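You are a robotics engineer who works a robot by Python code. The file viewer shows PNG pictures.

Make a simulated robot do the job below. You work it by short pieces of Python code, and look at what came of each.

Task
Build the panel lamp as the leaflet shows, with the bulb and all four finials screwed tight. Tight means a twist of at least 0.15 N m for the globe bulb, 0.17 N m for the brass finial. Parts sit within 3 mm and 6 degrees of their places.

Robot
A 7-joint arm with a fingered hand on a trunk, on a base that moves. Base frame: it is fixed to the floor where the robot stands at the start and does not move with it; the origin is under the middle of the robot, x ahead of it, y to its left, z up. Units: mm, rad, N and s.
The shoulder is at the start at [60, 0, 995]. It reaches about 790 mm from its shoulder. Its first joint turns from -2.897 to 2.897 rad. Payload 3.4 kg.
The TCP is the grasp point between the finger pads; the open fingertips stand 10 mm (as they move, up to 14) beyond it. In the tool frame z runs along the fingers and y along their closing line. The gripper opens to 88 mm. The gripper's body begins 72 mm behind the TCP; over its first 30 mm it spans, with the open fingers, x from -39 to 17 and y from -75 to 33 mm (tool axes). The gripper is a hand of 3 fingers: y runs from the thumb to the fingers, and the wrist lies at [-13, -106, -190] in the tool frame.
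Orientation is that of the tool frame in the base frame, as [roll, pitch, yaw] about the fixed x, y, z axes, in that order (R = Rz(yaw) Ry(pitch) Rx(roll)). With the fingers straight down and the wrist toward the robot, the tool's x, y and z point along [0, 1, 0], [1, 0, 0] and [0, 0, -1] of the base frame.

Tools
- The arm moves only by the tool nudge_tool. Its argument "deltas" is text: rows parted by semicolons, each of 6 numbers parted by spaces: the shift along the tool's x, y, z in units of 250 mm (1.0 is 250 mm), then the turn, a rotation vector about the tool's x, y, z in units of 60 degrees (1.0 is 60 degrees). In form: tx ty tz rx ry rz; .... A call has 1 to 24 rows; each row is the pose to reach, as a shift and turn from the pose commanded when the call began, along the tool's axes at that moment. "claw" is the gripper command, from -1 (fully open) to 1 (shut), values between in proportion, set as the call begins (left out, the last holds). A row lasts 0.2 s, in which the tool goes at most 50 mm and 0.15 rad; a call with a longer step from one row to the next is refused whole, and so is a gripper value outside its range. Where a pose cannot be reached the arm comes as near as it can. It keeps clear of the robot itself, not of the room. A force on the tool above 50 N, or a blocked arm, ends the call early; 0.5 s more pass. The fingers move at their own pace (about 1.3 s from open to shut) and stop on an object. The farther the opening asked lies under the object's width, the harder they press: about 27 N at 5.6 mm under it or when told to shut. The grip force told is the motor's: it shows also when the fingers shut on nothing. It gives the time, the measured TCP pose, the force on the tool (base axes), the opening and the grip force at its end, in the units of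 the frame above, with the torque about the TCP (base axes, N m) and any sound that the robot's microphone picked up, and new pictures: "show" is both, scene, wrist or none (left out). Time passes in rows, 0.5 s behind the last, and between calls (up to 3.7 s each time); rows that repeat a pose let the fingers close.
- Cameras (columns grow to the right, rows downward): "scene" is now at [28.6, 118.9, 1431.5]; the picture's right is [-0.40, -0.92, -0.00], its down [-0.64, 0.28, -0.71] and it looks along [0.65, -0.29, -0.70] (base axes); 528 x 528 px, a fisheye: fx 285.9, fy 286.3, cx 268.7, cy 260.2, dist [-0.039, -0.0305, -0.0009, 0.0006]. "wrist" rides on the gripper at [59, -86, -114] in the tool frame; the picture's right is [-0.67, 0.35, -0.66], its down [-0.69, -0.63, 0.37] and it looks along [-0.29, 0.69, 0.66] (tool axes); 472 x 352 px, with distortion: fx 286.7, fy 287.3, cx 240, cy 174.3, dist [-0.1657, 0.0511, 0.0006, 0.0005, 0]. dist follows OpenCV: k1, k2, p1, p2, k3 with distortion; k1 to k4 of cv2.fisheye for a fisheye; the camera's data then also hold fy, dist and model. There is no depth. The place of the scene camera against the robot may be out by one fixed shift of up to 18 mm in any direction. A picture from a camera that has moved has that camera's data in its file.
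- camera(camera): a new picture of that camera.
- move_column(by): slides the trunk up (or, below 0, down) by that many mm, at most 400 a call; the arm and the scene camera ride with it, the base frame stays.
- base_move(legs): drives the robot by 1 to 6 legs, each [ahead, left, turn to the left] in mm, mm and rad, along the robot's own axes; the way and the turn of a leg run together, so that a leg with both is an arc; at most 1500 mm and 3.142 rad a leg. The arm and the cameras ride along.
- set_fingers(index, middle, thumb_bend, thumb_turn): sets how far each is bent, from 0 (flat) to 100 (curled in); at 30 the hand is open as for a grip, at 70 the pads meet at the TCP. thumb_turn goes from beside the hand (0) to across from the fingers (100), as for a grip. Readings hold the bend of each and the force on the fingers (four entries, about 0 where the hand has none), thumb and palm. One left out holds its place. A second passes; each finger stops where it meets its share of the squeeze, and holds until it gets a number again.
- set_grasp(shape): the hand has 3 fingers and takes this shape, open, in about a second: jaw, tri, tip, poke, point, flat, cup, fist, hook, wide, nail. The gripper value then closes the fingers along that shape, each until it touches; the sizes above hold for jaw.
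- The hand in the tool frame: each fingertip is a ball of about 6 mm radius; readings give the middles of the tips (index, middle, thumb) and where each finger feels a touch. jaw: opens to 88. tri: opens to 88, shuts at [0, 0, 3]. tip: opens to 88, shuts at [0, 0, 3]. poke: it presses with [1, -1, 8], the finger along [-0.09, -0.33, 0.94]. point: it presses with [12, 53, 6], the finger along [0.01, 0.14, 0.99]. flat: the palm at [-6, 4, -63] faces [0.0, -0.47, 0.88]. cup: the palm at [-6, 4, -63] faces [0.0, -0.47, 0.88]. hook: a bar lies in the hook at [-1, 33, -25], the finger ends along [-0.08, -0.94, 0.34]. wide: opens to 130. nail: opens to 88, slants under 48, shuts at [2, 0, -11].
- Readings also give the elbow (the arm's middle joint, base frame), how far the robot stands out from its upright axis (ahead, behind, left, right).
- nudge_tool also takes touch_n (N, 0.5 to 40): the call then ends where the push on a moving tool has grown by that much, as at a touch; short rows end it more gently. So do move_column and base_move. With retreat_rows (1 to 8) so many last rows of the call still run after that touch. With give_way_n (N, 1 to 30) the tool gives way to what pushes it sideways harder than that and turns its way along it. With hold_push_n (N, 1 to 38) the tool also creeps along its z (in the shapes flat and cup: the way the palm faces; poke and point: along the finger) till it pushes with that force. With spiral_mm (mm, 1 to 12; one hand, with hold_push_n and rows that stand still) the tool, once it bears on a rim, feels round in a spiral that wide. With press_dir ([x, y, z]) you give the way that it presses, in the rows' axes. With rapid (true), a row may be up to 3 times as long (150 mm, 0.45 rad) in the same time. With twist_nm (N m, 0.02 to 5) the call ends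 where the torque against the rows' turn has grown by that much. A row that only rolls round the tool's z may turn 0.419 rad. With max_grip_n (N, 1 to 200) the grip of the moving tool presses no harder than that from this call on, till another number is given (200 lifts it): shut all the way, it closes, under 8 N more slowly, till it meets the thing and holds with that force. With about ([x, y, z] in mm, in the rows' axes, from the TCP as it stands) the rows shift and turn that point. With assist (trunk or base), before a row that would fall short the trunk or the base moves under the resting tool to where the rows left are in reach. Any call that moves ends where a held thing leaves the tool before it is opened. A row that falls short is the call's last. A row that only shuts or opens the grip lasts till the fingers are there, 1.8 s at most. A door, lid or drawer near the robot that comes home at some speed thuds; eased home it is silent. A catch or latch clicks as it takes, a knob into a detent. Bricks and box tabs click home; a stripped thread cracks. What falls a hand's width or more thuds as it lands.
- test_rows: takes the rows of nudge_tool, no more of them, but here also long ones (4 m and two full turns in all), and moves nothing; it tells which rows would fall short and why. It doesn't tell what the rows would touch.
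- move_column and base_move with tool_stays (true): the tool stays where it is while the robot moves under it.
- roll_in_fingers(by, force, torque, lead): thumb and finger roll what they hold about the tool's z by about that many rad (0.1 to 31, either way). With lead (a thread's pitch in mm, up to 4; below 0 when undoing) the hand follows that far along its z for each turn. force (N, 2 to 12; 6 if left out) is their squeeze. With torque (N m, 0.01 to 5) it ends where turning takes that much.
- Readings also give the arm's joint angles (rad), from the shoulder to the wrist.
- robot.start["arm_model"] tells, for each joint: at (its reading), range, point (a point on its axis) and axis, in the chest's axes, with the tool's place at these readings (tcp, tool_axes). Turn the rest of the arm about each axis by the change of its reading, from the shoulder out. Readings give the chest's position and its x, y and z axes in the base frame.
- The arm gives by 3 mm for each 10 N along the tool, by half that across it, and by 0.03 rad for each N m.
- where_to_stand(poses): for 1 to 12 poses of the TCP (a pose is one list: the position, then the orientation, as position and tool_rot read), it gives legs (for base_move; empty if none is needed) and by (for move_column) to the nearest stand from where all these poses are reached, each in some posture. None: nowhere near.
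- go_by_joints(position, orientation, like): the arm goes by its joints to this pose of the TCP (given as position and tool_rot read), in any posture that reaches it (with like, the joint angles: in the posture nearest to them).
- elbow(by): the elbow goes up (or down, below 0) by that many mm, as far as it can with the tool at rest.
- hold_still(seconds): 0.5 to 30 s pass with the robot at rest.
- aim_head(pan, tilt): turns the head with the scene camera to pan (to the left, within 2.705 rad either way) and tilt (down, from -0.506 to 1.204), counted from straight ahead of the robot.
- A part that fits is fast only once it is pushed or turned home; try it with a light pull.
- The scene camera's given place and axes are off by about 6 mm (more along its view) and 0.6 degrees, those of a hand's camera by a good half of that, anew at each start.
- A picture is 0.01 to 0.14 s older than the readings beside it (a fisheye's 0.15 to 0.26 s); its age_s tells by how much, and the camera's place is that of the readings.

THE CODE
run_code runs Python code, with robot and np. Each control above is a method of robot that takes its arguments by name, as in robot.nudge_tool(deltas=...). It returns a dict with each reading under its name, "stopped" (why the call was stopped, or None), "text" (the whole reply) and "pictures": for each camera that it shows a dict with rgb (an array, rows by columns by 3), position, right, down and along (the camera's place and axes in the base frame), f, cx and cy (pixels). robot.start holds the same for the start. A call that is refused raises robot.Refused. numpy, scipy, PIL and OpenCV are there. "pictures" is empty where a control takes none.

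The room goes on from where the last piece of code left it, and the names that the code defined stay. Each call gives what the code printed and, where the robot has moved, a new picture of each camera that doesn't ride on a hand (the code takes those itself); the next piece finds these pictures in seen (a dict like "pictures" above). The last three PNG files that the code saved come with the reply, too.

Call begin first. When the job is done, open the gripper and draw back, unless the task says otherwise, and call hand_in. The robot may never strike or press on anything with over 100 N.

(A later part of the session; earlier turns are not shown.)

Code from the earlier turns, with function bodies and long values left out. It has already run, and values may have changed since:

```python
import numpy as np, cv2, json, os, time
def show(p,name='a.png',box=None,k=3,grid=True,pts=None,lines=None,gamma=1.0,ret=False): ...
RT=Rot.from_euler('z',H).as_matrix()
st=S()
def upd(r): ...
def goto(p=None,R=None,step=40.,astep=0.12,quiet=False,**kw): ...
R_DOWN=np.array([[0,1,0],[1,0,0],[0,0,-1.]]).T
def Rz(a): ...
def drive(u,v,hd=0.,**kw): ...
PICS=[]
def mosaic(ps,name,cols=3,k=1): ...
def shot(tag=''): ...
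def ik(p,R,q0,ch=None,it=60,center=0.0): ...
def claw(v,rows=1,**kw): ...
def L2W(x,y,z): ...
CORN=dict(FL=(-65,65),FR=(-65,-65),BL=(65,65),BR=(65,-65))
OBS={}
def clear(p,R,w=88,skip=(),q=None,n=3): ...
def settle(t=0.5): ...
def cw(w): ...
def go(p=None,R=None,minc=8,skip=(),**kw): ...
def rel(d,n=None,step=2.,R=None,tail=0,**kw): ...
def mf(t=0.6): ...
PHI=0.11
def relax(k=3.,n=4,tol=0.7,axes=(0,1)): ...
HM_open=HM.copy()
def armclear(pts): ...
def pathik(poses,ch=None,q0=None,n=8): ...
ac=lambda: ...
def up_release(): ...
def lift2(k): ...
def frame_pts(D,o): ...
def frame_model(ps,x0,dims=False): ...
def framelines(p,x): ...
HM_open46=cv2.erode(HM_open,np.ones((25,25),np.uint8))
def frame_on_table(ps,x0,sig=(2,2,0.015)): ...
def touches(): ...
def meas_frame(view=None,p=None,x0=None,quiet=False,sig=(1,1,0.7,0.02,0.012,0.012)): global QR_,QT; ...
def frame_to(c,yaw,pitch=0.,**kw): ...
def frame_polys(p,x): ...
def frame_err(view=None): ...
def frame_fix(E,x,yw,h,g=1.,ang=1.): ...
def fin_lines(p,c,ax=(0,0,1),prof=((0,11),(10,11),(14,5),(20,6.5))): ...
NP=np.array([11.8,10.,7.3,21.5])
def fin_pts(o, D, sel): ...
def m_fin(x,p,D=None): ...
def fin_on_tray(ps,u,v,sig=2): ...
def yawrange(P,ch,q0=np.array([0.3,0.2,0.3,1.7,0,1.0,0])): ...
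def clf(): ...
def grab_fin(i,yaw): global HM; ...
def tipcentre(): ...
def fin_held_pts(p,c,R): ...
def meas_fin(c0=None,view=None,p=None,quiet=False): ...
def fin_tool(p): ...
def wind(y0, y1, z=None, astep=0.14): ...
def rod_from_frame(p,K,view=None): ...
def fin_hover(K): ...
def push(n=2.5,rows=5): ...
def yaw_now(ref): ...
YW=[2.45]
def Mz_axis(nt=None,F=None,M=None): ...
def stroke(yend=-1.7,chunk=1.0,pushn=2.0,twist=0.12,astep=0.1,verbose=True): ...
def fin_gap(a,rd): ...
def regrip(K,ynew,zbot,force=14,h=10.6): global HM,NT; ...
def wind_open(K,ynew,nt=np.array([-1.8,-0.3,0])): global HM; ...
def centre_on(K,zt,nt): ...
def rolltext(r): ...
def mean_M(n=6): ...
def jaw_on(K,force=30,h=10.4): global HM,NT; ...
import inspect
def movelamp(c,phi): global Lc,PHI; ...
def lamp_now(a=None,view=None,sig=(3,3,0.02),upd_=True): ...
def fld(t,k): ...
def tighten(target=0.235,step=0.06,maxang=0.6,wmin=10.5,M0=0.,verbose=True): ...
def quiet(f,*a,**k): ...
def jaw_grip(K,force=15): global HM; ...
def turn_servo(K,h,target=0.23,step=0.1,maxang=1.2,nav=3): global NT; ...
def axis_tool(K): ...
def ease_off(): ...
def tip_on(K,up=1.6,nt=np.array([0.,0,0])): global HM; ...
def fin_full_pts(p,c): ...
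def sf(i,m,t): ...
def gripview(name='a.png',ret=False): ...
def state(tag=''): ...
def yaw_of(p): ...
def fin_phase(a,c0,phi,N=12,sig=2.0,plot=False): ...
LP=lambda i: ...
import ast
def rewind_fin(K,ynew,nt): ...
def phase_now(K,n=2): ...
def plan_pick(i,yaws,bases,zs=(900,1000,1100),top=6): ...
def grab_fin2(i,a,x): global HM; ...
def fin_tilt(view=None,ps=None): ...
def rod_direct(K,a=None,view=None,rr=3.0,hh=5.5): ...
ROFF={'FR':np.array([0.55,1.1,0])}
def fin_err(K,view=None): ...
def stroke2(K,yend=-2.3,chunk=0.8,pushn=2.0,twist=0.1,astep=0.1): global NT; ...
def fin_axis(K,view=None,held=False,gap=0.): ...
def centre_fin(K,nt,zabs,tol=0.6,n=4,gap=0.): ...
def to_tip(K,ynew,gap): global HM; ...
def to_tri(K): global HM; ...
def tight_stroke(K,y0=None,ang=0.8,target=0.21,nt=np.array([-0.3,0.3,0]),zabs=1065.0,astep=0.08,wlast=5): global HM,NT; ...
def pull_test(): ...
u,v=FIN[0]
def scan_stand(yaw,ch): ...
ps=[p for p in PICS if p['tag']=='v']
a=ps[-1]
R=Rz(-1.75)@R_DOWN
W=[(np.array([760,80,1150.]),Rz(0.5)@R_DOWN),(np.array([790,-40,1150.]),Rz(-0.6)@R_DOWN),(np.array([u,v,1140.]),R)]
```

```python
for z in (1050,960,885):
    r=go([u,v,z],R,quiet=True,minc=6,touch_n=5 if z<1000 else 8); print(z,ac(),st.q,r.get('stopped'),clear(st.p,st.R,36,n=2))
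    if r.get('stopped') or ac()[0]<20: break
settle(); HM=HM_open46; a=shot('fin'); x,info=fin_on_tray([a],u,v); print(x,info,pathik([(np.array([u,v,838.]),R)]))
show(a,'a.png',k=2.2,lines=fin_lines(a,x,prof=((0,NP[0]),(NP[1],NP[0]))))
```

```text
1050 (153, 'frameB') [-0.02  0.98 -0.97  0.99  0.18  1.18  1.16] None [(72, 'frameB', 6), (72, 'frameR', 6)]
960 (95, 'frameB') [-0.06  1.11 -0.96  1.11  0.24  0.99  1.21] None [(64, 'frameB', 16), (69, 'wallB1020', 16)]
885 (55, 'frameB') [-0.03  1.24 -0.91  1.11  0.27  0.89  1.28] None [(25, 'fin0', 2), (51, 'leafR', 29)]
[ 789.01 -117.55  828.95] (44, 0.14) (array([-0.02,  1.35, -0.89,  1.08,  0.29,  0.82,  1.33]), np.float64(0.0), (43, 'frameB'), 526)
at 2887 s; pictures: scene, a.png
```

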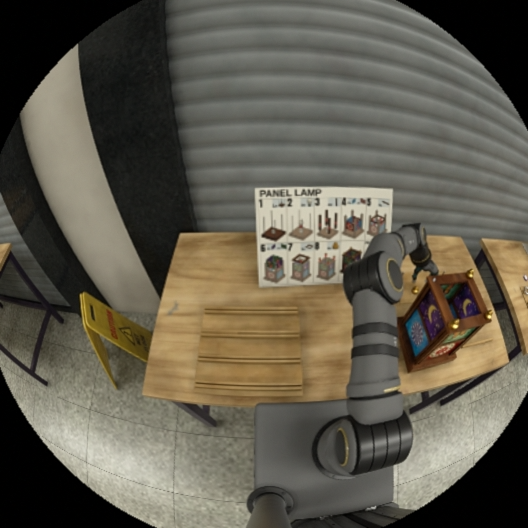

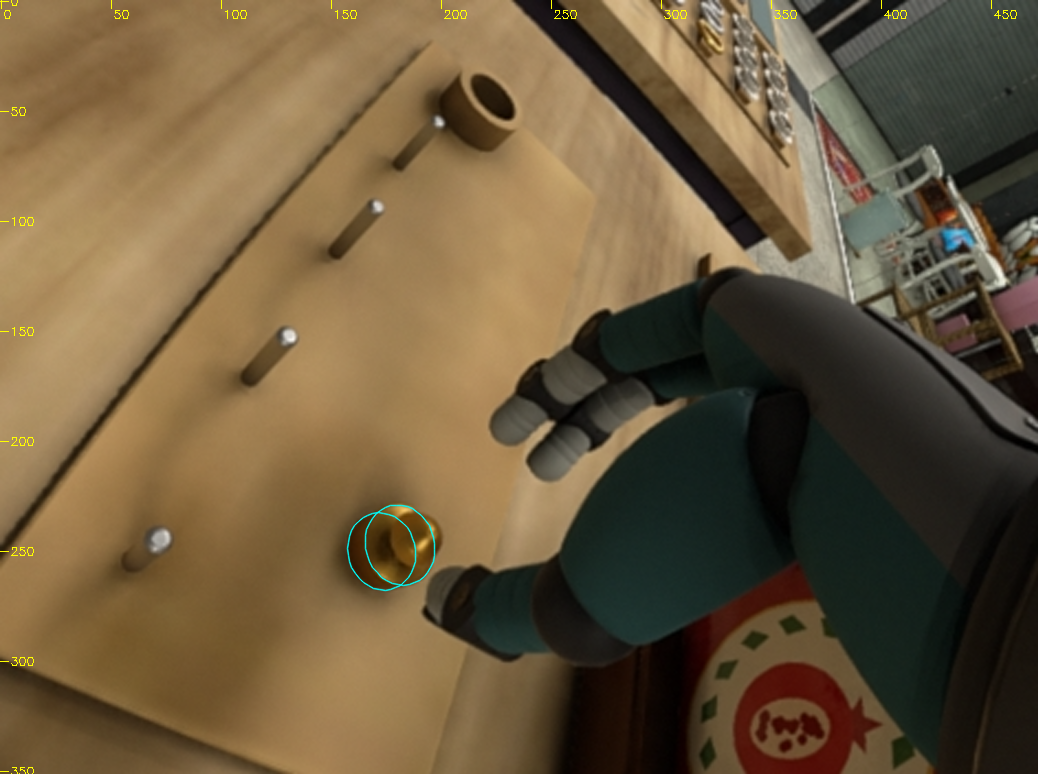

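```python
a,x2=grab_fin2(0,a,x); print(ac()); p_,c=meas_fin(x2,p=a)
r=rel([0,0,40],step=4,touch_n=4); state(); meas_fin()
go([u,v,1000],R,quiet=True,minc=4); go([u,v,1135],R,quiet=True); state(); meas_fin(); fin_tilt(view='a.png')
K='BL'; rod=L2W(*CORN[K],0); print(rod, yawrange(rod+[0,0,1065],(255,-38,1110)))
```

```text
[ 789.95 -118.46  828.95] (14, 0.08)
 p [ 789.6 -117.7  838. ] z [-0.01  0.   -1.  ] y [-0.18 -0.98 -0.  ] F [ 0.  -0.3  1.2] M [0.02 0.02 0.  ] w 37.2 gf 0.0 stop stopped in row 18: the force on the tool changed by as much as was asked; the commanded pose now lies on the row's line, as far along as the tool got
['touch: [-, -, [3.6, -28.2, 9.8]]']
 yaw 4.53 z 839.4 w 16.4 gf 13.9 [ 6.3  8.1 13. ] [[7.9, 13.3, 2.9], [-7.0, 13.5, 3.0], [0.0, -14.5, 2.2]] [[4.9, 9.4, 3.3], [-5.8, 11.0, 2.5], [-1.6, -11.2, 2.1]] Ft [ 0.2 -0.5  0.5] Mz 0.00  
(45, 'frameB')
finial [ 788.96 -118.42  828.95] in tool [-0.16  0.95  9.9 ] (60, 0.2) tips say (array([0.28, 0.44]), np.float64(14.946573804080451))
 yaw 4.53 z 879.0 w 16.6 gf 14.4 [ 6.2  8.2 13. ] [[7.9, 13.3, 2.9], [-7.0, 13.5, 3.0], [0.0, -14.5, 2.2]] [[4.8, 9.2, 2.4], [-5.6, 11.8, 2.9], [-0.9, -10.2, 2.9]] Ft [ 0.9 -0.   0.3] Mz 0.03  
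finial [ 789.7  -118.36  869.15] in tool [-0.24  0.25  9.85] (65, 0.33) tips say (array([0.28, 0.44]), np.float64(14.946573804080451))
 yaw 4.54 z 1135.5 w 17.2 gf 14.1 [ 6.6  8.  12.9] [[7.9, 13.3, 2.9], [-9.6, 14.1, 3.3], [-1.4, -15.3, 1.5]] [[5.1, 11.1, 2.7], [-6.2, 11.0, 2.1], [-1.0, -11.2, 0.6]] Ft [1.2 0.  0.5] Mz 0.02  
finial [ 788.39 -119.25 1126.21] in tool [-0.58 -0.11  9.91] (54, 0.4) tips say (array([-1.45,  0.53]), np.float64(15.82909114434573))
shift [ 0.14 -0.34 -0.29] tilt about tool x,y [ 0.11 -0.03] (64, 0.13)
[665.76 -38.01   0.  ] [(2.8, array([-0.04,  0.48, -0.12,  1.43,  0.22,  1.86, -2.89])), (-2.7, array([ 2.15, -0.93,  1.73,  1.49,  0.42,  1.9 ,  2.22]))]
at 2902 s; pictures: scene, a.png
```

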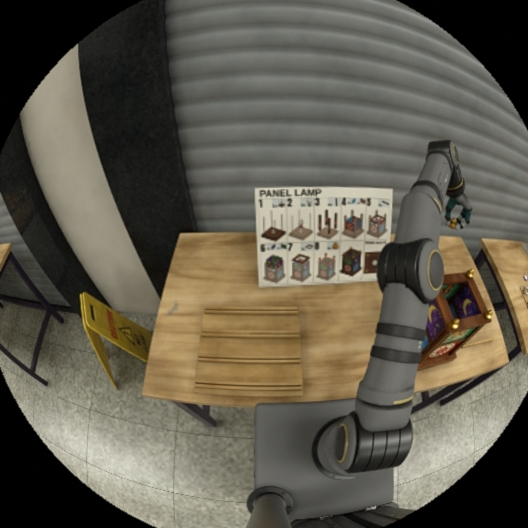

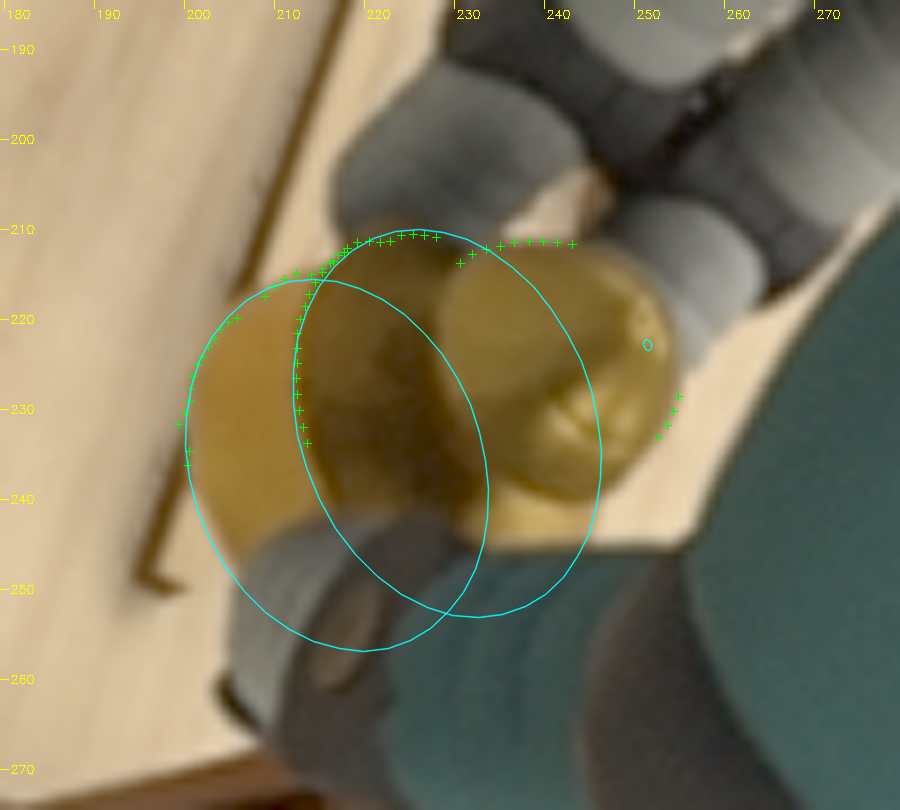

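```python
YW[0]=-1.75
go([760,40,1145],Rz(-0.7)@R_DOWN,quiet=True); go([690,190,1145],Rz(0.4)@R_DOWN,quiet=True); YW[0]=0.4
drive(248,80); drive(253,-38); HM=HM_open
NT=fin_tool(meas_fin(quiet=True)[0]); R=Rz(1.2)@R_DOWN
go(rod+[0,0,1115]-R@[NT[0],NT[1],0],R,quiet=True); settle(); print(ac(),st.q); fin_tilt()
go(rod+[0,0,1091]-R@[NT[0],NT[1],0],R,quiet=True,minc=-50); settle(); ims=[]; d,im=rod_direct(K); ims.append(im)
wind(1.2,1.9); settle(); d,im=rod_direct(K); ims.append(im); fin_tilt()
wind(1.9,2.5); YW[0]=2.5; settle(); lamp_now(); d,im=rod_direct(K); ims.append(im); state(); print(st.q,ac()); fin_tilt(view='c.png')
mosaic(ims,'b.png',cols=3); a=shot('v'); show(a,'a.png',k=2,gamma=0.7,lines=framelines(a,np.r_[L2W(0,0,1053),PHI,0,0]))
```

```text
base [254.08  83.32   0.01] None
base [247.87 -41.1    0.  ] None
(156, 'mfinFL') [-1.52 -0.75 -1.36  1.87 -0.19  1.11 -1.04]
shift [-0.2   0.27  0.53] tilt about tool x,y [0.03 0.  ] (62, 0.19)
frame says [ 666.91  -37.46 1052.04] 101 direct - frame [0.94 1.24] (36, 0.18)
frame says [ 666.39  -37.18 1052.62] 115 direct - frame [0.73 1.15] (38, 0.13)
shift [ 0.41 -1.3  -1.61] tilt about tool x,y [ 0.02 -0.02] (65, 0.13)
lamp [ 605.31 -106.64] 0.0673 (216, 0.22) score 8.64 moved [-0.05  0.66] -0.001
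frame says [ 665.67  -37.34 1052.94] 151 direct - frame [0.48 1.22] (31, 0.2)
 yaw 2.50 z 1090.6 w 15.0 gf 14.1 [ 7.7  7.4 12.6] [[7.6, 12.9, 2.9], [-7.8, 13.3, 2.4], [-0.6, -14.3, 2.3]] [[5.8, 10.2, 3.7], [-5.1, 10.1, 2.6], [-0.9, -11.4, 1.7]] Ft [ 0.4 -0.6  0.8] Mz 0.04  
[-2.19 -1.06 -1.57  1.4  -0.45  1.91 -1.89] (103, 'mfinFR')
shift [ 0.06 -0.71 -0.67] tilt about tool x,y [ 0.02 -0.02] (66, 0.11)
at 2919 s; pictures: scene, c.png, b.png, a.png
```

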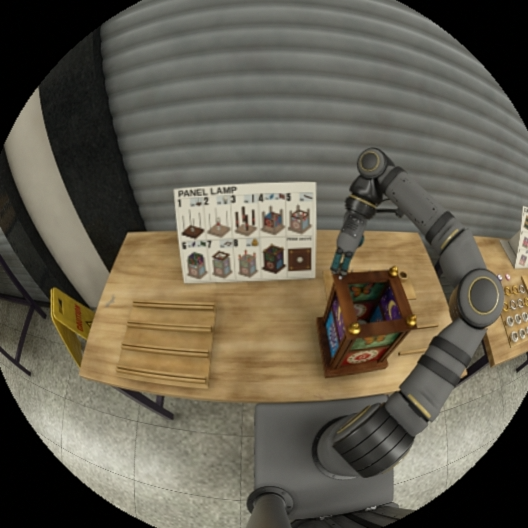

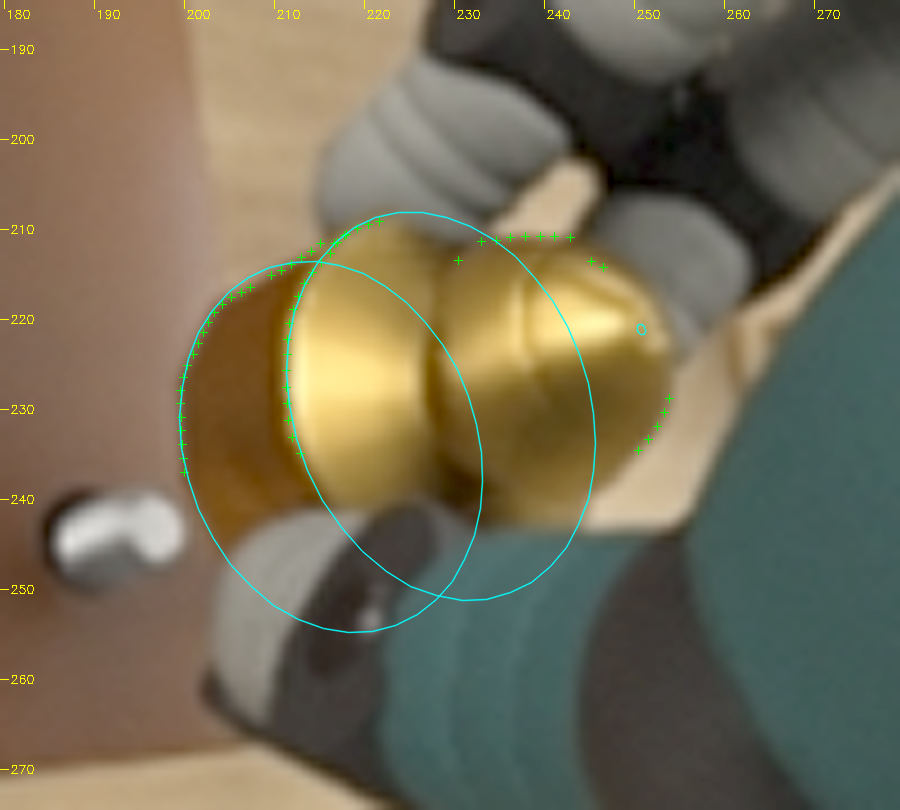

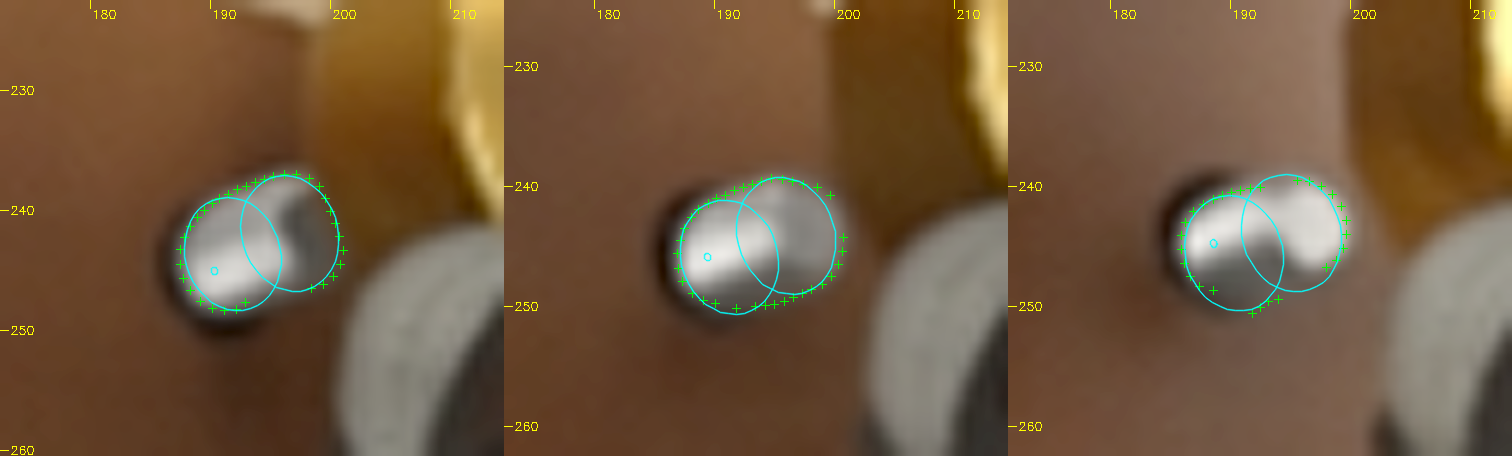

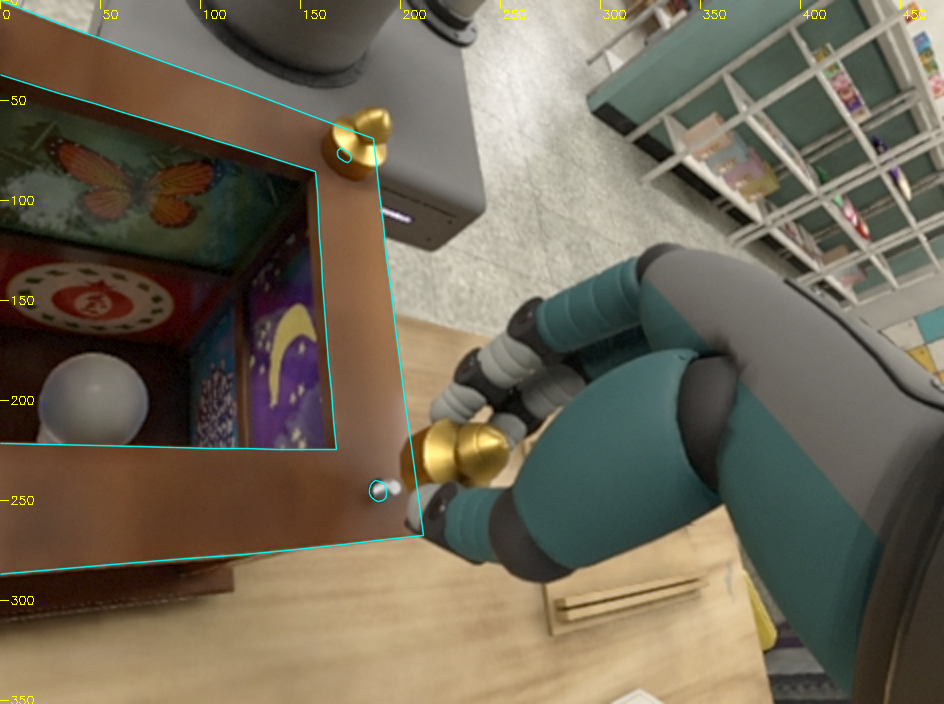

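```python
ROFF['BL']=np.array([0.6,1.2,0]); rod=L2W(*CORN[K],0)
print(pathik([(rod+[0,0,1066],Rz(y)@R_DOWN) for y in (2.5,1.7,0.9,0.1,-0.7,-1.5)]))
e,rd=fin_hover(K); NT=fin_tool(meas_fin(quiet=True)[0])
r=rel([0,0,-2],step=0.5,touch_n=3); push(2.5,6); state(); e,rd=fin_err(K); push(3,5); state(); e,rd=fin_err(K,view='a.png'); print(mf(),st.q)
```

```text
(array([-0.23,  0.1 ,  0.09,  1.94, -0.65,  1.34,  2.05]), np.float64(0.0), (97, 'mfinFR'), 381)
   in tool [0.15 0.32 9.89] tips [-0.43  0.48] err [-0.98  0.03 28.05] 149 z 1090.5999999999997
   in tool [ 0.41 -0.1   9.69] tips [ 0.58 -0.06] err [ 0.49 -1.1  13.56] 138 z 1075.9999999999998
   in tool [ 0.34 -0.24  9.89] tips [ 0.8  -0.11] err [ 0.26 -0.21  8.28] 143 z 1070.7999999999997
 yaw 2.50 z 1067.4 w 16.0 gf 13.7 [ 8.9  8.9 13.3] [[7.6, 11.9, 3.3], [-7.2, 11.7, 2.6], [-1.0, -16.0, 1.6]] [[5.8, 9.4, 2.7], [-4.7, 10.5, 3.7], [0.3, -12.2, 0.9]] Ft [ 1.8 -1.  -2.7] Mz 0.00  
   in tool [ 0.63 -0.57  9.8 ] tips [ 0.37 -1.15] err [ 0.05 -0.55  4.08] 142 z 1067.3999999999999
 yaw 2.50 z 1067.3 w 16.0 gf 14.3 [ 9.3  8.2 12.6] [[7.6, 11.9, 3.3], [-7.2, 11.7, 2.6], [0.3, -16.1, 2.7]] [[6.1, 10.5, 3.1], [-4.2, 10.4, 5.5], [0.0, -11.5, 0.5]] Ft [ 2.1  1.1 -2.5] Mz 0.04  
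   in tool [ 0.32 -0.1   9.75] tips [ 0.38 -1.17] err [-0.13 -0.37  3.81] 139 z 1067.2999999999997
[-1.67 -0.74  3.  ] [-2.18 -1.09 -1.59  1.44 -0.48  1.86 -1.91]
at 2926 s; pictures: scene, a.png
```

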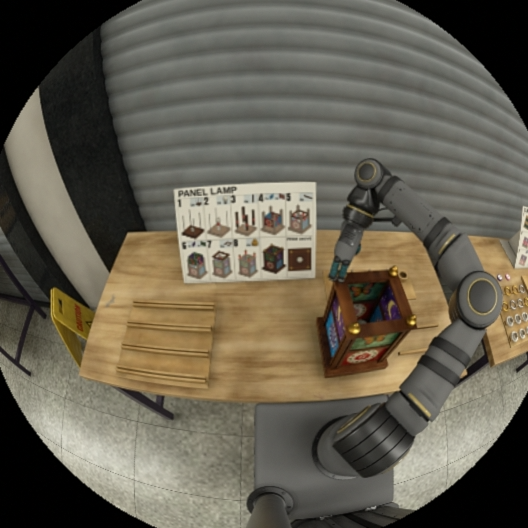

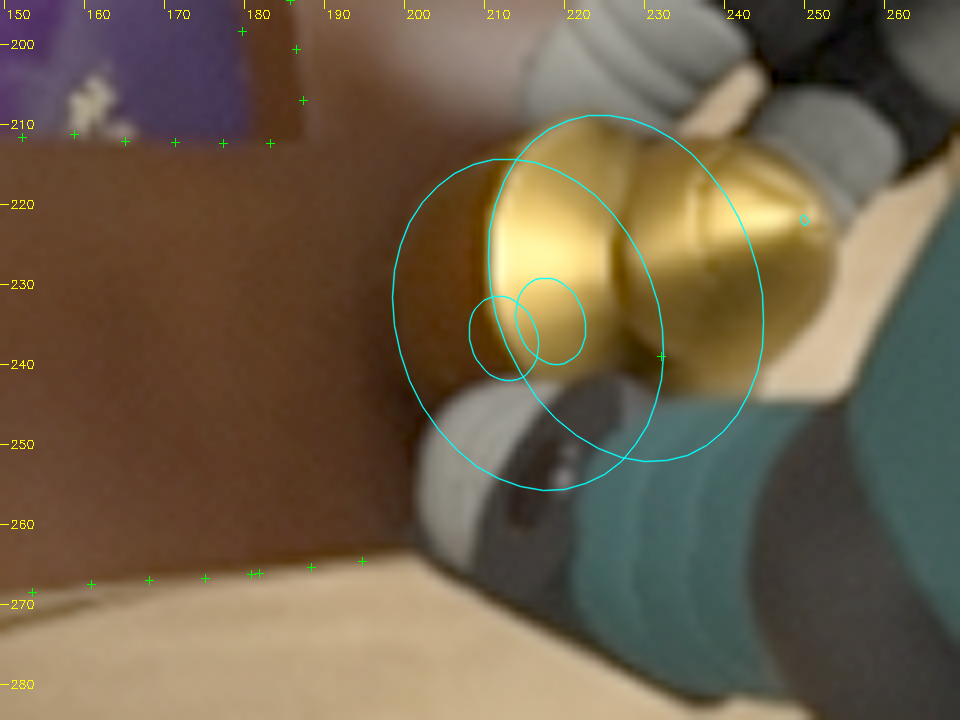

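```python
relax(k=4,tol=1.0,n=2); NT=np.array([0.2,-0.3,9.8]); YW[0]=yaw_now(2.5); r=stroke2(K,yend=-1.5); print(st.q,ac())
if r is None: print(pull_test())
```

```text
relaxed [ 0.45 -0.48  1.6 ] [ 666.53  -35.34 1067.3 ]
yaw 1.70 z 1066.2 Ft [-1.2 -1.5 -1.1] Mz 0.009 fin in tool [-0.  -0.1  9.9] err [0.3 0.3 3.8] w 15.9 [ 8.7  9.2 13.5]  
yaw 0.89 z 1065.6 Ft [-1.2  0.4 -2.6] Mz 0.029 fin in tool [ 0.3 -0.1 10. ] err [1.5 0.8 1.4] w 15.5 [ 8.7  9.9 12.9]  
yaw 0.09 z 1066.9 Ft [-0.6 -1.1 -0.2] Mz 0.010 fin in tool [ 0.4 -0.2  9.9] err [0.4 0.  3.6] w 14.9 [ 8.5  9.3 13.2]  
yaw -0.71 z 1066.2 Ft [-2.1 -0.9  0.1] Mz 0.019 fin in tool [0.1 0.1 9.8] err [ 0.4 -0.6  3.2] w 14.8 [ 8.4  8.  12.9]  
yaw -1.50 z 1065.7 Ft [ 1.  -0.2 -2.1] Mz 0.020 fin in tool [ 0.1  0.4 10. ] err [-0.  -1.   2.9] w 15.3 [ 9.3  7.7 13.7]  
[-0.25  0.11  0.06  1.93 -0.66  1.35  2.04] (156, 'mfinFL')
pull [(np.float64(1066.1), array([ 1.2,  0.9, -1.2])), (np.float64(1066.1), array([ 1. ,  1. , -1.3])), (np.float64(1066.4), array([ 0.5,  1. , -4.2]))]
True
at 2952 s; pictures: scene
```

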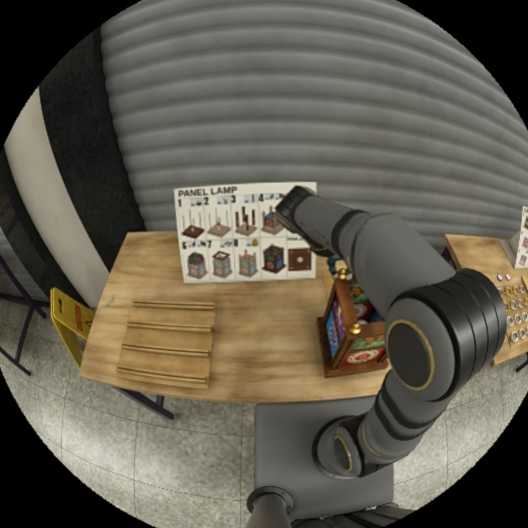

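```python
to_tip(K,-1.55,3.1); tf,tc,n_,info=fin_axis(K,gap=3.1); print(tf,tc)
if np.hypot(*(0.5*(tf+tc))[:2])<1.3:
    r=upd(robot.roll_in_fingers(by=9.4,force=8,torque=0.06,lead=1.0)); rolltext(r); print(fin_axis(K,gap=1.6,view='a.png'))
```

```text
lamp [ 604.6  -106.25] 0.0657 (122, 0.17) score 8.78 moved [-0.71  0.39] -0.002
   frame [-0.1 -0.1 28. ] 100 finial [ 0.   0.5 28. ] (88, 0.26) z 1080.8
   frame [-0.1  0.1 12.9] 89 finial [-0.   0.6 12.9] (88, 0.43) z 1065.7
   frame [-0.1  0.4 15.2] 90 finial [-0.1  1.  15.2] (91, 0.36) z 1068.0
   frame [-0.4  0.2 14.7] 90 finial [-0.4  0.7 14.7] (91, 0.41) z 1067.5
   frame [-0.2 -0.2 14.6] 90 finial [-0.2  0.2 14.6] (84, 0.33) z 1067.4
[-0.19 -0.22 14.6 ] [-0.19  0.2  14.6 ]
position: [601.1, -290.9, 1065.0] | force: [-0.4, -0.5, 0.4] | mean force: [0.15, 0.84, 0.1] | moment: [0.04, -0.02, -0.01] | grip_width: 23.7 | gripper_force: 0.1 | finger forces: [0.0, 0.1, 0.1, 0.1, 0.0, 0.0] | fingertips: [[6.8, 18.5, 2.8], [-7.3, -3.2, -42.8], [-5.8, -19.2, 2.9]] | fingers rolled: 9.442 | strokes: 14
(array([-0.18, -1.  , 12.2 ]), array([ 0.07, -0.25, 12.2 ]), 91, (69, 0.22))
at 2996 s; pictures: scene, a.png
```

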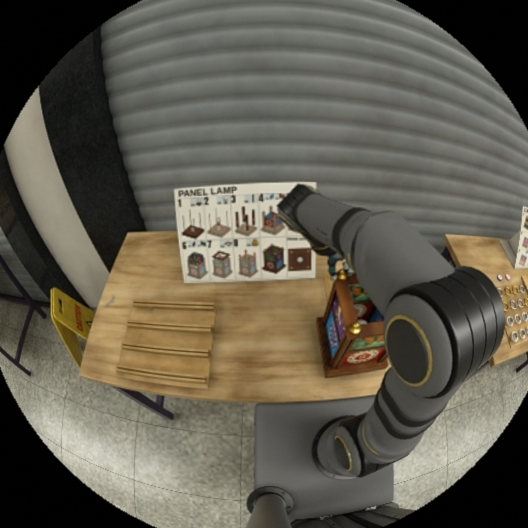

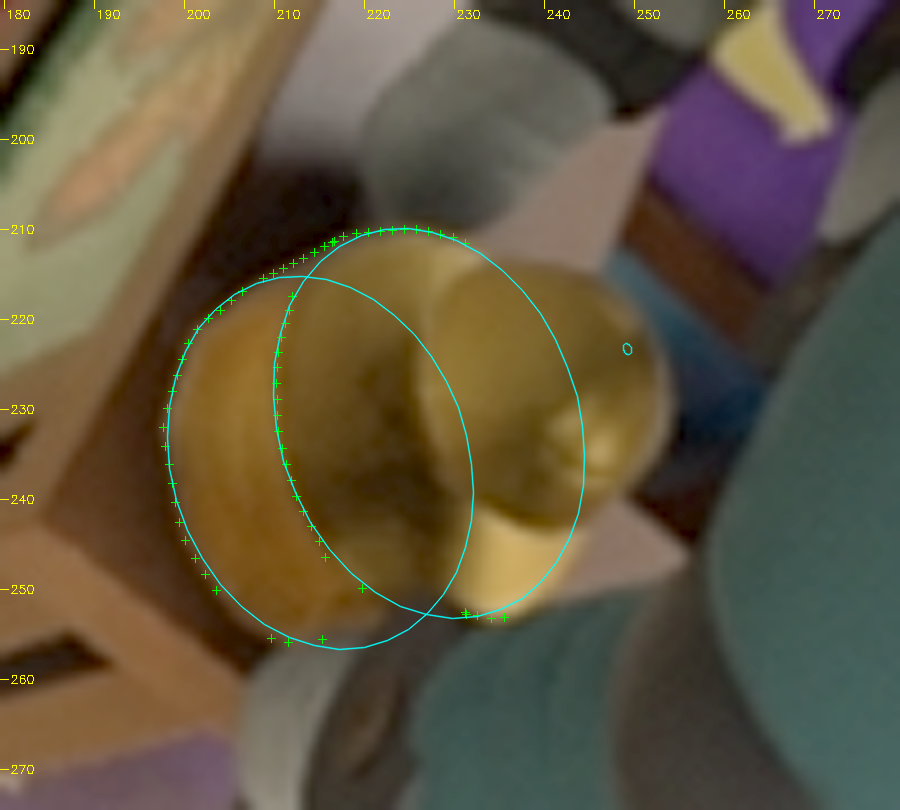

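```python
rel([0,0,0.5],n=1,tail=1)
r=upd(robot.roll_in_fingers(by=13.5,force=8,torque=0.06,lead=1.0)); rolltext(r); print(fin_axis(K,gap=0,view='a.png'))
```

```text
position: [600.5, -290.6, 1063.8] | force: [0.3, -0.5, 0.4] | mean force: [-0.29, 0.07, 0.04] | moment: [0.01, -0.01, 0.0] | grip_width: 25.9 | gripper_force: 0.0 | finger forces: [0.0, 0.0, 0.1, 0.0, 0.0, 0.0] | fingertips: [[-0.1, 17.9, 3.9], [-6.9, -2.4, -41.7], [0.3, -22.0, 2.1]] | fingers rolled: 10.908 | strokes: 15 | stopped: the twist at the wrist rose to the torque asked for
(array([ 0.14, -1.06, 11.  ]), array([ 0.26, -0.45, 11.  ]), 93, (72, 0.19))
at 3029 s; pictures: scene, a.png
```

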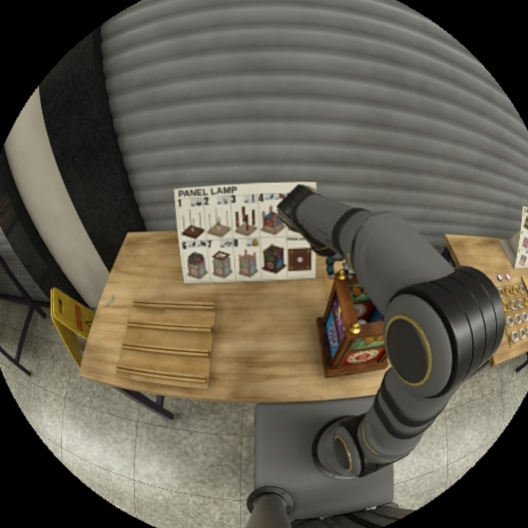

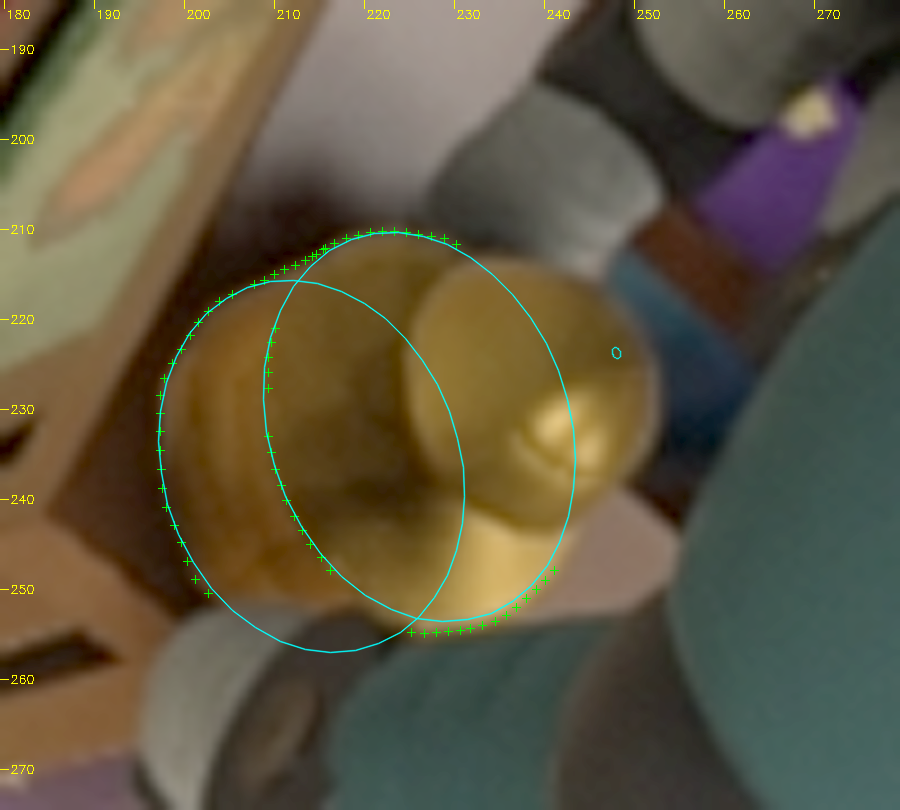

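```python
OBS['mfinBL']=(L2W(*CORN['BL'],1058),L2W(*CORN['BL'],1071),12)
to_tri(K); r=tight_stroke(K,y0=-1.2,ang=0.62,target=0.21,nt=np.array([-0.2,0.3,0]))
```

```text
centred [-0.3   0.72 11.7 ]
13 yaw -1.20 z 1064.1 w 17.0 gf 12.2 [ 5.   5.4 11.7] [[7.4, 14.0, 2.8], [-8.1, 13.0, 3.3], [0.0, -14.3, 2.0]] [[5.5, 11.4, 2.6], [-4.9, 10.9, 4.3], [0.6, -11.8, 1.0]] Ft [ 0.  -2.   0.2] Mz 0.03  
    [-0.5  0.7 11.3] [-0.74  1.47 11.3 ]
hard M0 -0.072 yaw -1.21 z 1063.8 w 13.1 gf 27.1 [11.1 16.2 26.4] [[8.5, 11.7, 2.5], [-6.0, 13.8, 2.6], [0.2, -15.1, 1.7]] [[7.3, 10.2, 2.0], [-3.0, 11.8, 4.7], [1.6, -12.2, 1.2]] Ft [-2.1 -1.8  0.2] Mz -0.06  
    [ 0.62 -0.03 11.  ] [ 0.36  0.56 11.  ]
END yaw -1.82 z 1063.9 w 12.7 gf 27.0 [14.3 15.  28.4] [[6.4, 12.5, 3.5], [-4.8, 13.7, 2.4], [-1.8, -14.0, 2.2]] [[4.5, 10.0, 2.9], [-1.8, 11.6, 5.0], [-1.1, -11.0, 1.3]] Ft [-3.5 -0.2  0.4] Mz 0.16  
   turned -0.61 None ['moment: [-0.11, 0.05, 0.16]'] [-0.25  0.59 11.1 ]
lamp [ 605.46 -106.77] 0.0689 (137, 0.13) score 7.97 moved [ 0.85 -0.52] 0.003
phase [(0.22, 0.06), (0.21, 0.06), (0.22, 0.05)] -> [(0.37, 0.1), (0.37, 0.09), (0.36, 0.1)] [-0.42  0.   13.1 ]
at 3048 s; pictures: scene
```

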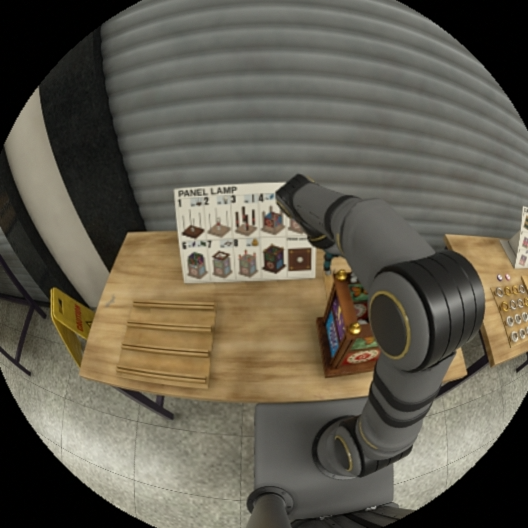

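```python
r=tight_stroke(K,y0=-1.4,ang=0.6,target=0.215,nt=np.array([-0.2,0.3,0]))
```

```text
centred [-0.28 -0.2  11.7 ]
13 yaw -1.40 z 1064.1 w 16.6 gf 9.5 [4.5 5.  9.9] [[6.5, 13.2, 3.4], [-8.5, 14.5, 3.9], [0.5, -16.3, 2.5]] [[5.7, 9.6, 2.1], [-6.4, 11.1, 3.8], [0.1, -10.7, 1.5]] Ft [ 2.4  0.1 -0.7] Mz 0.02  
    [-1.44  0.58 11.3 ] [-1.48  1.69 11.3 ]
BAD GRIP, opened
at 3057 s; pictures: scene
```

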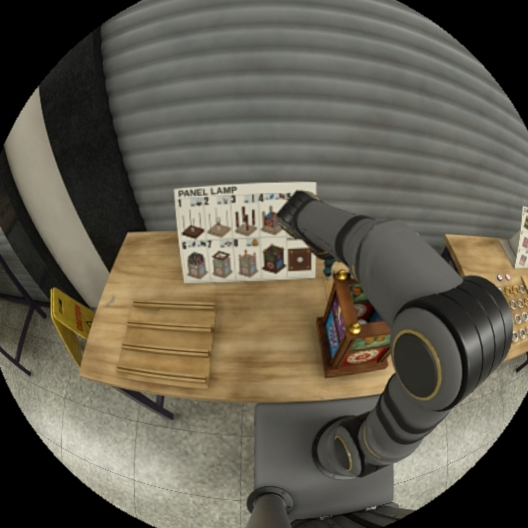

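```python
r=tight_stroke(K,y0=-1.3,ang=0.6,target=0.215,nt=np.array([0.0,0.3,0]))
```

```text
centred [-0.37  0.39 12.7 ]
13 yaw -1.30 z 1065.4 w 14.6 gf 0.1 [1.7 2.6 4.8] [[8.1, 14.0, 3.9], [-7.5, 14.4, 3.7], [-0.1, -15.9, 2.9]] [[4.8, 9.6, 2.7], [-6.0, 9.6, 3.3], [-0.9, -12.2, 2.0]] Ft [-0.2  0.   0.7] Mz 0.02  
    [-0.43  0.1  12.6 ] [-0.3   1.12 12.6 ]
hard M0 -0.022 yaw -1.30 z 1065.4 w 11.6 gf 25.4 [14.6 19.3 26.2] [[7.7, 11.7, 2.3], [-2.9, 12.9, 3.7], [0.9, -15.1, 3.0]] [[6.1, 9.0, 3.3], [-1.3, 10.2, 5.3], [1.3, -11.9, 1.4]] Ft [-1.8  2.1  0.8] Mz -0.01  
    [-0.09 -0.42 12.6 ] [ 0.03  0.62 12.6 ]
BAD GRIP, opened
at 3068 s; pictures: scene
```

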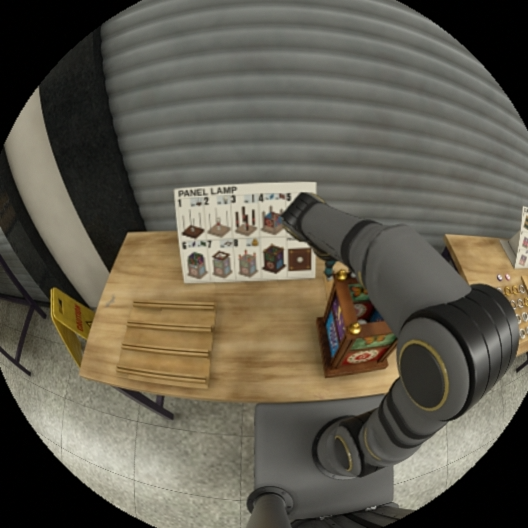

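```python
r=tight_stroke(K,y0=-1.57,ang=0.6,target=0.215,nt=np.array([0.0,0.3,0]),zabs=1064.8); print(st.q)
```

```text
centred [ 0.2  -0.09 11.6 ]
13 yaw -1.57 z 1063.9 w 15.5 gf 9.1 [3.4 3.6 5.8] [[6.9, 13.7, 3.8], [-7.9, 13.3, 2.6], [-0.2, -16.5, 2.8]] [[5.0, 9.8, 3.9], [-4.8, 10.0, 2.6], [0.9, -12.0, 1.3]] Ft [-2.2 -0.2  0.3] Mz -0.04  
    [ 0.15 -0.46 11.1 ] [ 0.25  0.08 11.1 ]
hard M0 -0.122 yaw -1.57 z 1063.3 w 13.3 gf 26.9 [12.6 19.4 27.3] [[8.8, 13.5, 3.2], [-4.8, 13.6, 3.2], [0.5, -14.5, 2.8]] [[8.4, 10.7, 3.3], [-2.3, 9.9, 7.2], [0.4, -12.2, 0.9]] Ft [-6.5 -1.3  0.5] Mz -0.14  
    [ 2.72 -0.45 10.5 ] [ 2.89  0.22 10.5 ]
BAD GRIP, opened
[-0.25  0.13  0.05  1.91 -0.64  1.38  2.1 ]
at 3078 s; pictures: scene
```

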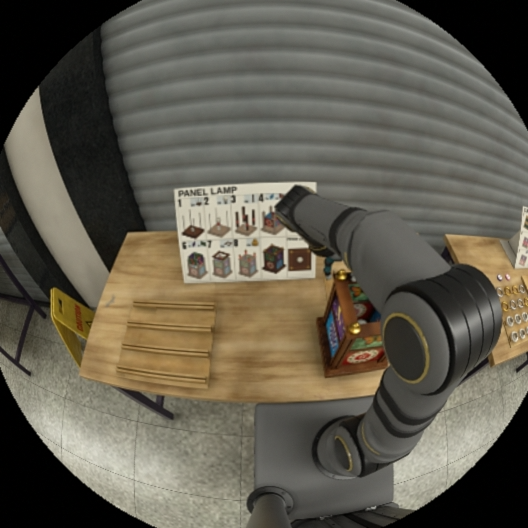

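```python
lamp_now()
def probe(K,yaws,z=1064.9):
    res=[]
    for y in yaws:
        R=Rz(y)@R_DOWN; tf,tc,_,_=fin_axis(K); ax=st.p+st.R@np.r_[(0.5*(tf+tc))[:2],0]; goto([ax[0],ax[1],z]-R@[0.,0.3,0],R,quiet=True,touch_n=4); YW[0]=y
        t=quiet(centre_fin,K,np.array([0.,0.3,0]),z,n=3,tol=0.7); ph=phase_now(K,1)
        claw(cw(6),rows=7,max_grip_n=9); state('t %.1f %.1f ph %.2f'%(t[0],t[1],ph[0][0])); res.append((y,st.w)); claw(cw(42),rows=4)
    return res
print(probe(K,(-1.83,-1.70,-1.57,-1.44,-1.31,-1.18,-1.05,-0.92,-0.79)))
```

```text
lamp [ 605.1  -106.83] 0.0638 (124, 0.16) score 8.58 moved [-0.36 -0.06] -0.005
goto err 3.6 0.016 p [ 669.   -35.9 1066.8] z [ 0.01  0.01 -1.  ] y [-0.25 -0.97 -0.01] F [ 0.6 -0.8 -0.5] M [ 0.03  0.01 -0.02] w 42.5 gf 0.1 stop None
t -0.1 0.3 ph 0.44 yaw -1.82 z 1064.6 w 16.7 gf 9.1 [4.3 3.9 7.6] [[7.8, 13.1, 3.2], [-7.1, 12.7, 3.5], [-1.2, -15.6, 1.5]] [[6.1, 9.4, 2.6], [-6.2, 9.3, 3.0], [1.1, -11.7, 1.6]] Ft [-1.2  0.4  0.3] Mz 0.03  
t 0.8 0.5 ph 0.49 yaw -1.70 z 1063.8 w 18.9 gf 8.9 [3.2 3.4 7.1] [[7.5, 15.5, 2.4], [-7.4, 13.9, 2.4], [0.1, -14.8, 2.1]] [[6.0, 10.1, 3.0], [-4.4, 10.0, 3.2], [0.3, -10.4, 1.1]] Ft [-0.1 -0.4 -0.2] Mz 0.01  
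t -0.2 0.2 ph 0.48 yaw -1.57 z 1063.8 w 17.0 gf 8.8 [4.2 4.  7.9] [[7.4, 13.5, 3.7], [-6.6, 12.8, 2.7], [0.0, -16.2, 2.1]] [[7.4, 10.3, 2.8], [-5.4, 10.5, 1.9], [0.0, -12.2, 0.1]] Ft [-1.2  0.2  0.4] Mz -0.01  
t -0.5 0.1 ph 0.47 yaw -1.44 z 1064.7 w 16.3 gf 9.3 [4.8 5.  7.4] [[8.2, 12.9, 3.3], [-8.3, 14.2, 3.9], [-0.1, -16.1, 3.1]] [[5.6, 9.9, 2.3], [-5.7, 11.5, 3.0], [-0.4, -10.8, 2.0]] Ft [0.3 1.1 0.7] Mz -0.01  
t -0.1 -0.1 ph 0.48 yaw -1.30 z 1063.9 w 18.7 gf 8.9 [3.3 2.2 7.4] [[7.1, 14.3, 2.4], [-8.2, 13.3, 1.6], [-0.1, -16.1, 1.9]] [[5.0, 9.8, 2.3], [-6.2, 9.7, 1.5], [0.7, -12.2, 1.3]] Ft [ 0.4 -1.2 -1.2] Mz 0.03  
t 0.3 -0.0 ph 0.49 yaw -1.18 z 1063.7 w 18.5 gf 8.8 [3.5 3.1 7.3] [[6.5, 13.8, 2.8], [-7.4, 13.6, 3.2], [0.4, -16.0, 2.1]] [[4.8, 10.6, 2.6], [-5.9, 10.5, 2.0], [-0.7, -11.8, 2.2]] Ft [ 0.9 -1.6 -0.3] Mz -0.01  
t 0.3 0.4 ph 0.48 yaw -1.05 z 1065.1 w 18.6 gf 8.9 [3.7 2.9 6.9] [[7.3, 14.8, 2.7], [-6.8, 13.9, 3.5], [0.0, -16.2, 2.0]] [[5.1, 10.9, 2.4], [-6.3, 10.9, 0.9], [0.3, -11.6, 2.1]] Ft [-0.3 -1.  -1.2] Mz 0.01  
t -0.3 0.6 ph 0.51 yaw -0.92 z 1064.9 w 19.0 gf 9.0 [4.1 2.9 7.6] [[6.9, 14.0, 3.0], [-6.5, 14.1, 2.1], [0.1, -15.5, 1.9]] [[6.5, 11.2, 2.2], [-3.6, 11.8, 0.9], [0.1, -10.9, 1.0]] Ft [-0.6 -1.   0. ] Mz 0.03  
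t -0.5 0.6 ph 0.48 yaw -0.80 z 1063.5 w 18.3 gf 8.7 [3.2 3.  7.7] [[6.7, 13.9, 3.1], [-8.2, 12.6, 3.1], [0.4, -15.3, 1.7]] [[6.1, 9.4, 3.3], [-5.9, 10.2, 2.2], [0.2, -11.9, 1.3]] Ft [-0.4 -1.4 -0.4] Mz 0.01  
[(-1.83, 16.7), (-1.7, 18.9), (-1.57, 17.0), (-1.44, 16.3), (-1.31, 18.7), (-1.18, 18.5), (-1.05, 18.6), (-0.92, 19.0), (-0.79, 18.3)]
at 3139 s; pictures: scene
```

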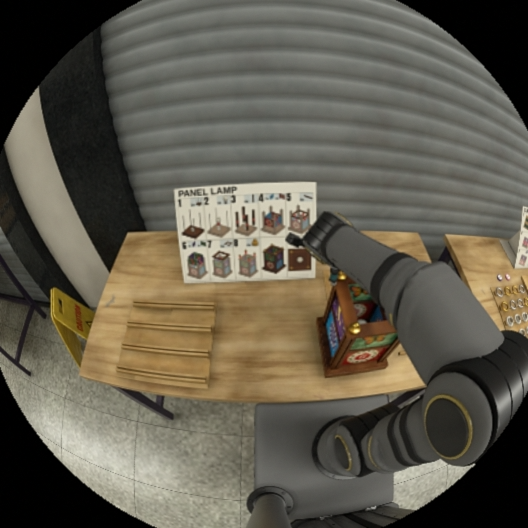

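```python
r=tight_stroke(K,y0=-1.05,ang=0.65,target=0.215,nt=np.array([0.2,0.5,0]),zabs=1065.2,wlast=6)
```

```text
centred [ 0.06  0.4  12.4 ]
13 yaw -1.04 z 1064.4 w 15.7 gf 12.8 [ 8.3  7.8 17.3] [[7.6, 12.9, 3.4], [-8.1, 13.9, 3.2], [1.0, -14.2, 1.7]] [[5.8, 10.2, 2.0], [-7.0, 10.9, 1.9], [0.2, -10.8, 2.3]] Ft [ 0.5 -2.6 -0.6] Mz -0.02  
    [-0.79  0.51 11.6 ] [-0.52  0.95 11.6 ]
hard M0 -0.032 yaw -1.04 z 1063.6 w 14.2 gf 26.9 [11.9 11.1 24.6] [[7.3, 12.4, 3.2], [-8.7, 12.7, 3.5], [1.0, -14.2, 1.7]] [[7.1, 9.8, 2.8], [-7.8, 9.6, 2.0], [0.6, -11.1, 1.1]] Ft [ 2.6 -2.8 -0. ] Mz -0.02  
    [-1.24  0.28 10.8 ] [-0.94  0.79 10.8 ]
BAD GRIP, opened
at 3150 s; pictures: scene
```

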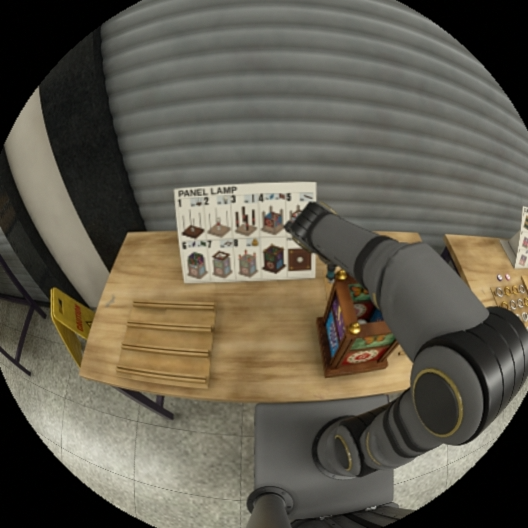

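```python
src=inspect.getsource(tight_stroke).replace("abs(tc[0]-nt[0]-0.4)>1.4","abs(tc[0]-xc)>1.6").replace("abs(tc[0]-nt[0]-0.4)>1.5","abs(tc[0]-xc)>1.6 or M0<-0.08").replace("wlast=5)","wlast=6,xc=0.)")
exec(src)
r=tight_stroke(K,y0=-1.05,ang=0.65,target=0.215,nt=np.array([0.4,0.5,0]),zabs=1065.2)
```

```text
centred [ 0.17 -0.2  12.5 ]
13 yaw -1.04 z 1065.9 w 15.2 gf 10.8 [ 6.7  5.6 14. ] [[7.9, 13.7, 3.3], [-7.8, 12.3, 2.8], [-1.1, -15.0, 2.3]] [[5.6, 11.0, 2.4], [-6.5, 9.7, 2.2], [-0.4, -11.0, 2.2]] Ft [-2.5 -1.4 -0.1] Mz -0.02  
    [-0.24  1.41 13.1 ] [ 0.12  1.68 13.1 ]
hard M0 0.075 yaw -1.05 z 1065.8 w 13.9 gf 26.8 [14.8 10.6 25.3] [[6.1, 14.4, 3.3], [-8.6, 13.2, 1.5], [-2.1, -13.8, 2.0]] [[4.5, 10.4, 2.8], [-6.9, 9.8, 3.4], [-1.4, -11.1, 2.4]] Ft [-1.2 -2.2 -0. ] Mz 0.10  
    [-0.51  1.65 13.  ] [-0.33  2.17 13.  ]
END yaw -1.69 z 1064.9 w 13.4 gf 26.9 [15.7 14.3 24. ] [[5.6, 12.3, 2.8], [-9.1, 14.5, 2.6], [1.9, -12.8, 1.7]] [[4.7, 9.5, 2.1], [-7.0, 12.1, 2.7], [2.6, -10.7, 2.1]] Ft [ 2.4 -1.8 -0.1] Mz 0.16  
   turned -0.64 None ['moment: [-0.05, 0.01, 0.16]'] [-2.97  2.02 12.1 ]
lamp [ 605.01 -107.1 ] 0.0657 (126, 0.11) score 8.15 moved [-0.09 -0.28] 0.002
phase [(0.48, 0.05), (0.47, 0.04), (0.48, 0.04)] -> [(0.15, 0.05), (0.19, 0.05), (0.19, 0.06)] [-0.88  0.95 13.7 ]
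at 3166 s; pictures: scene
```

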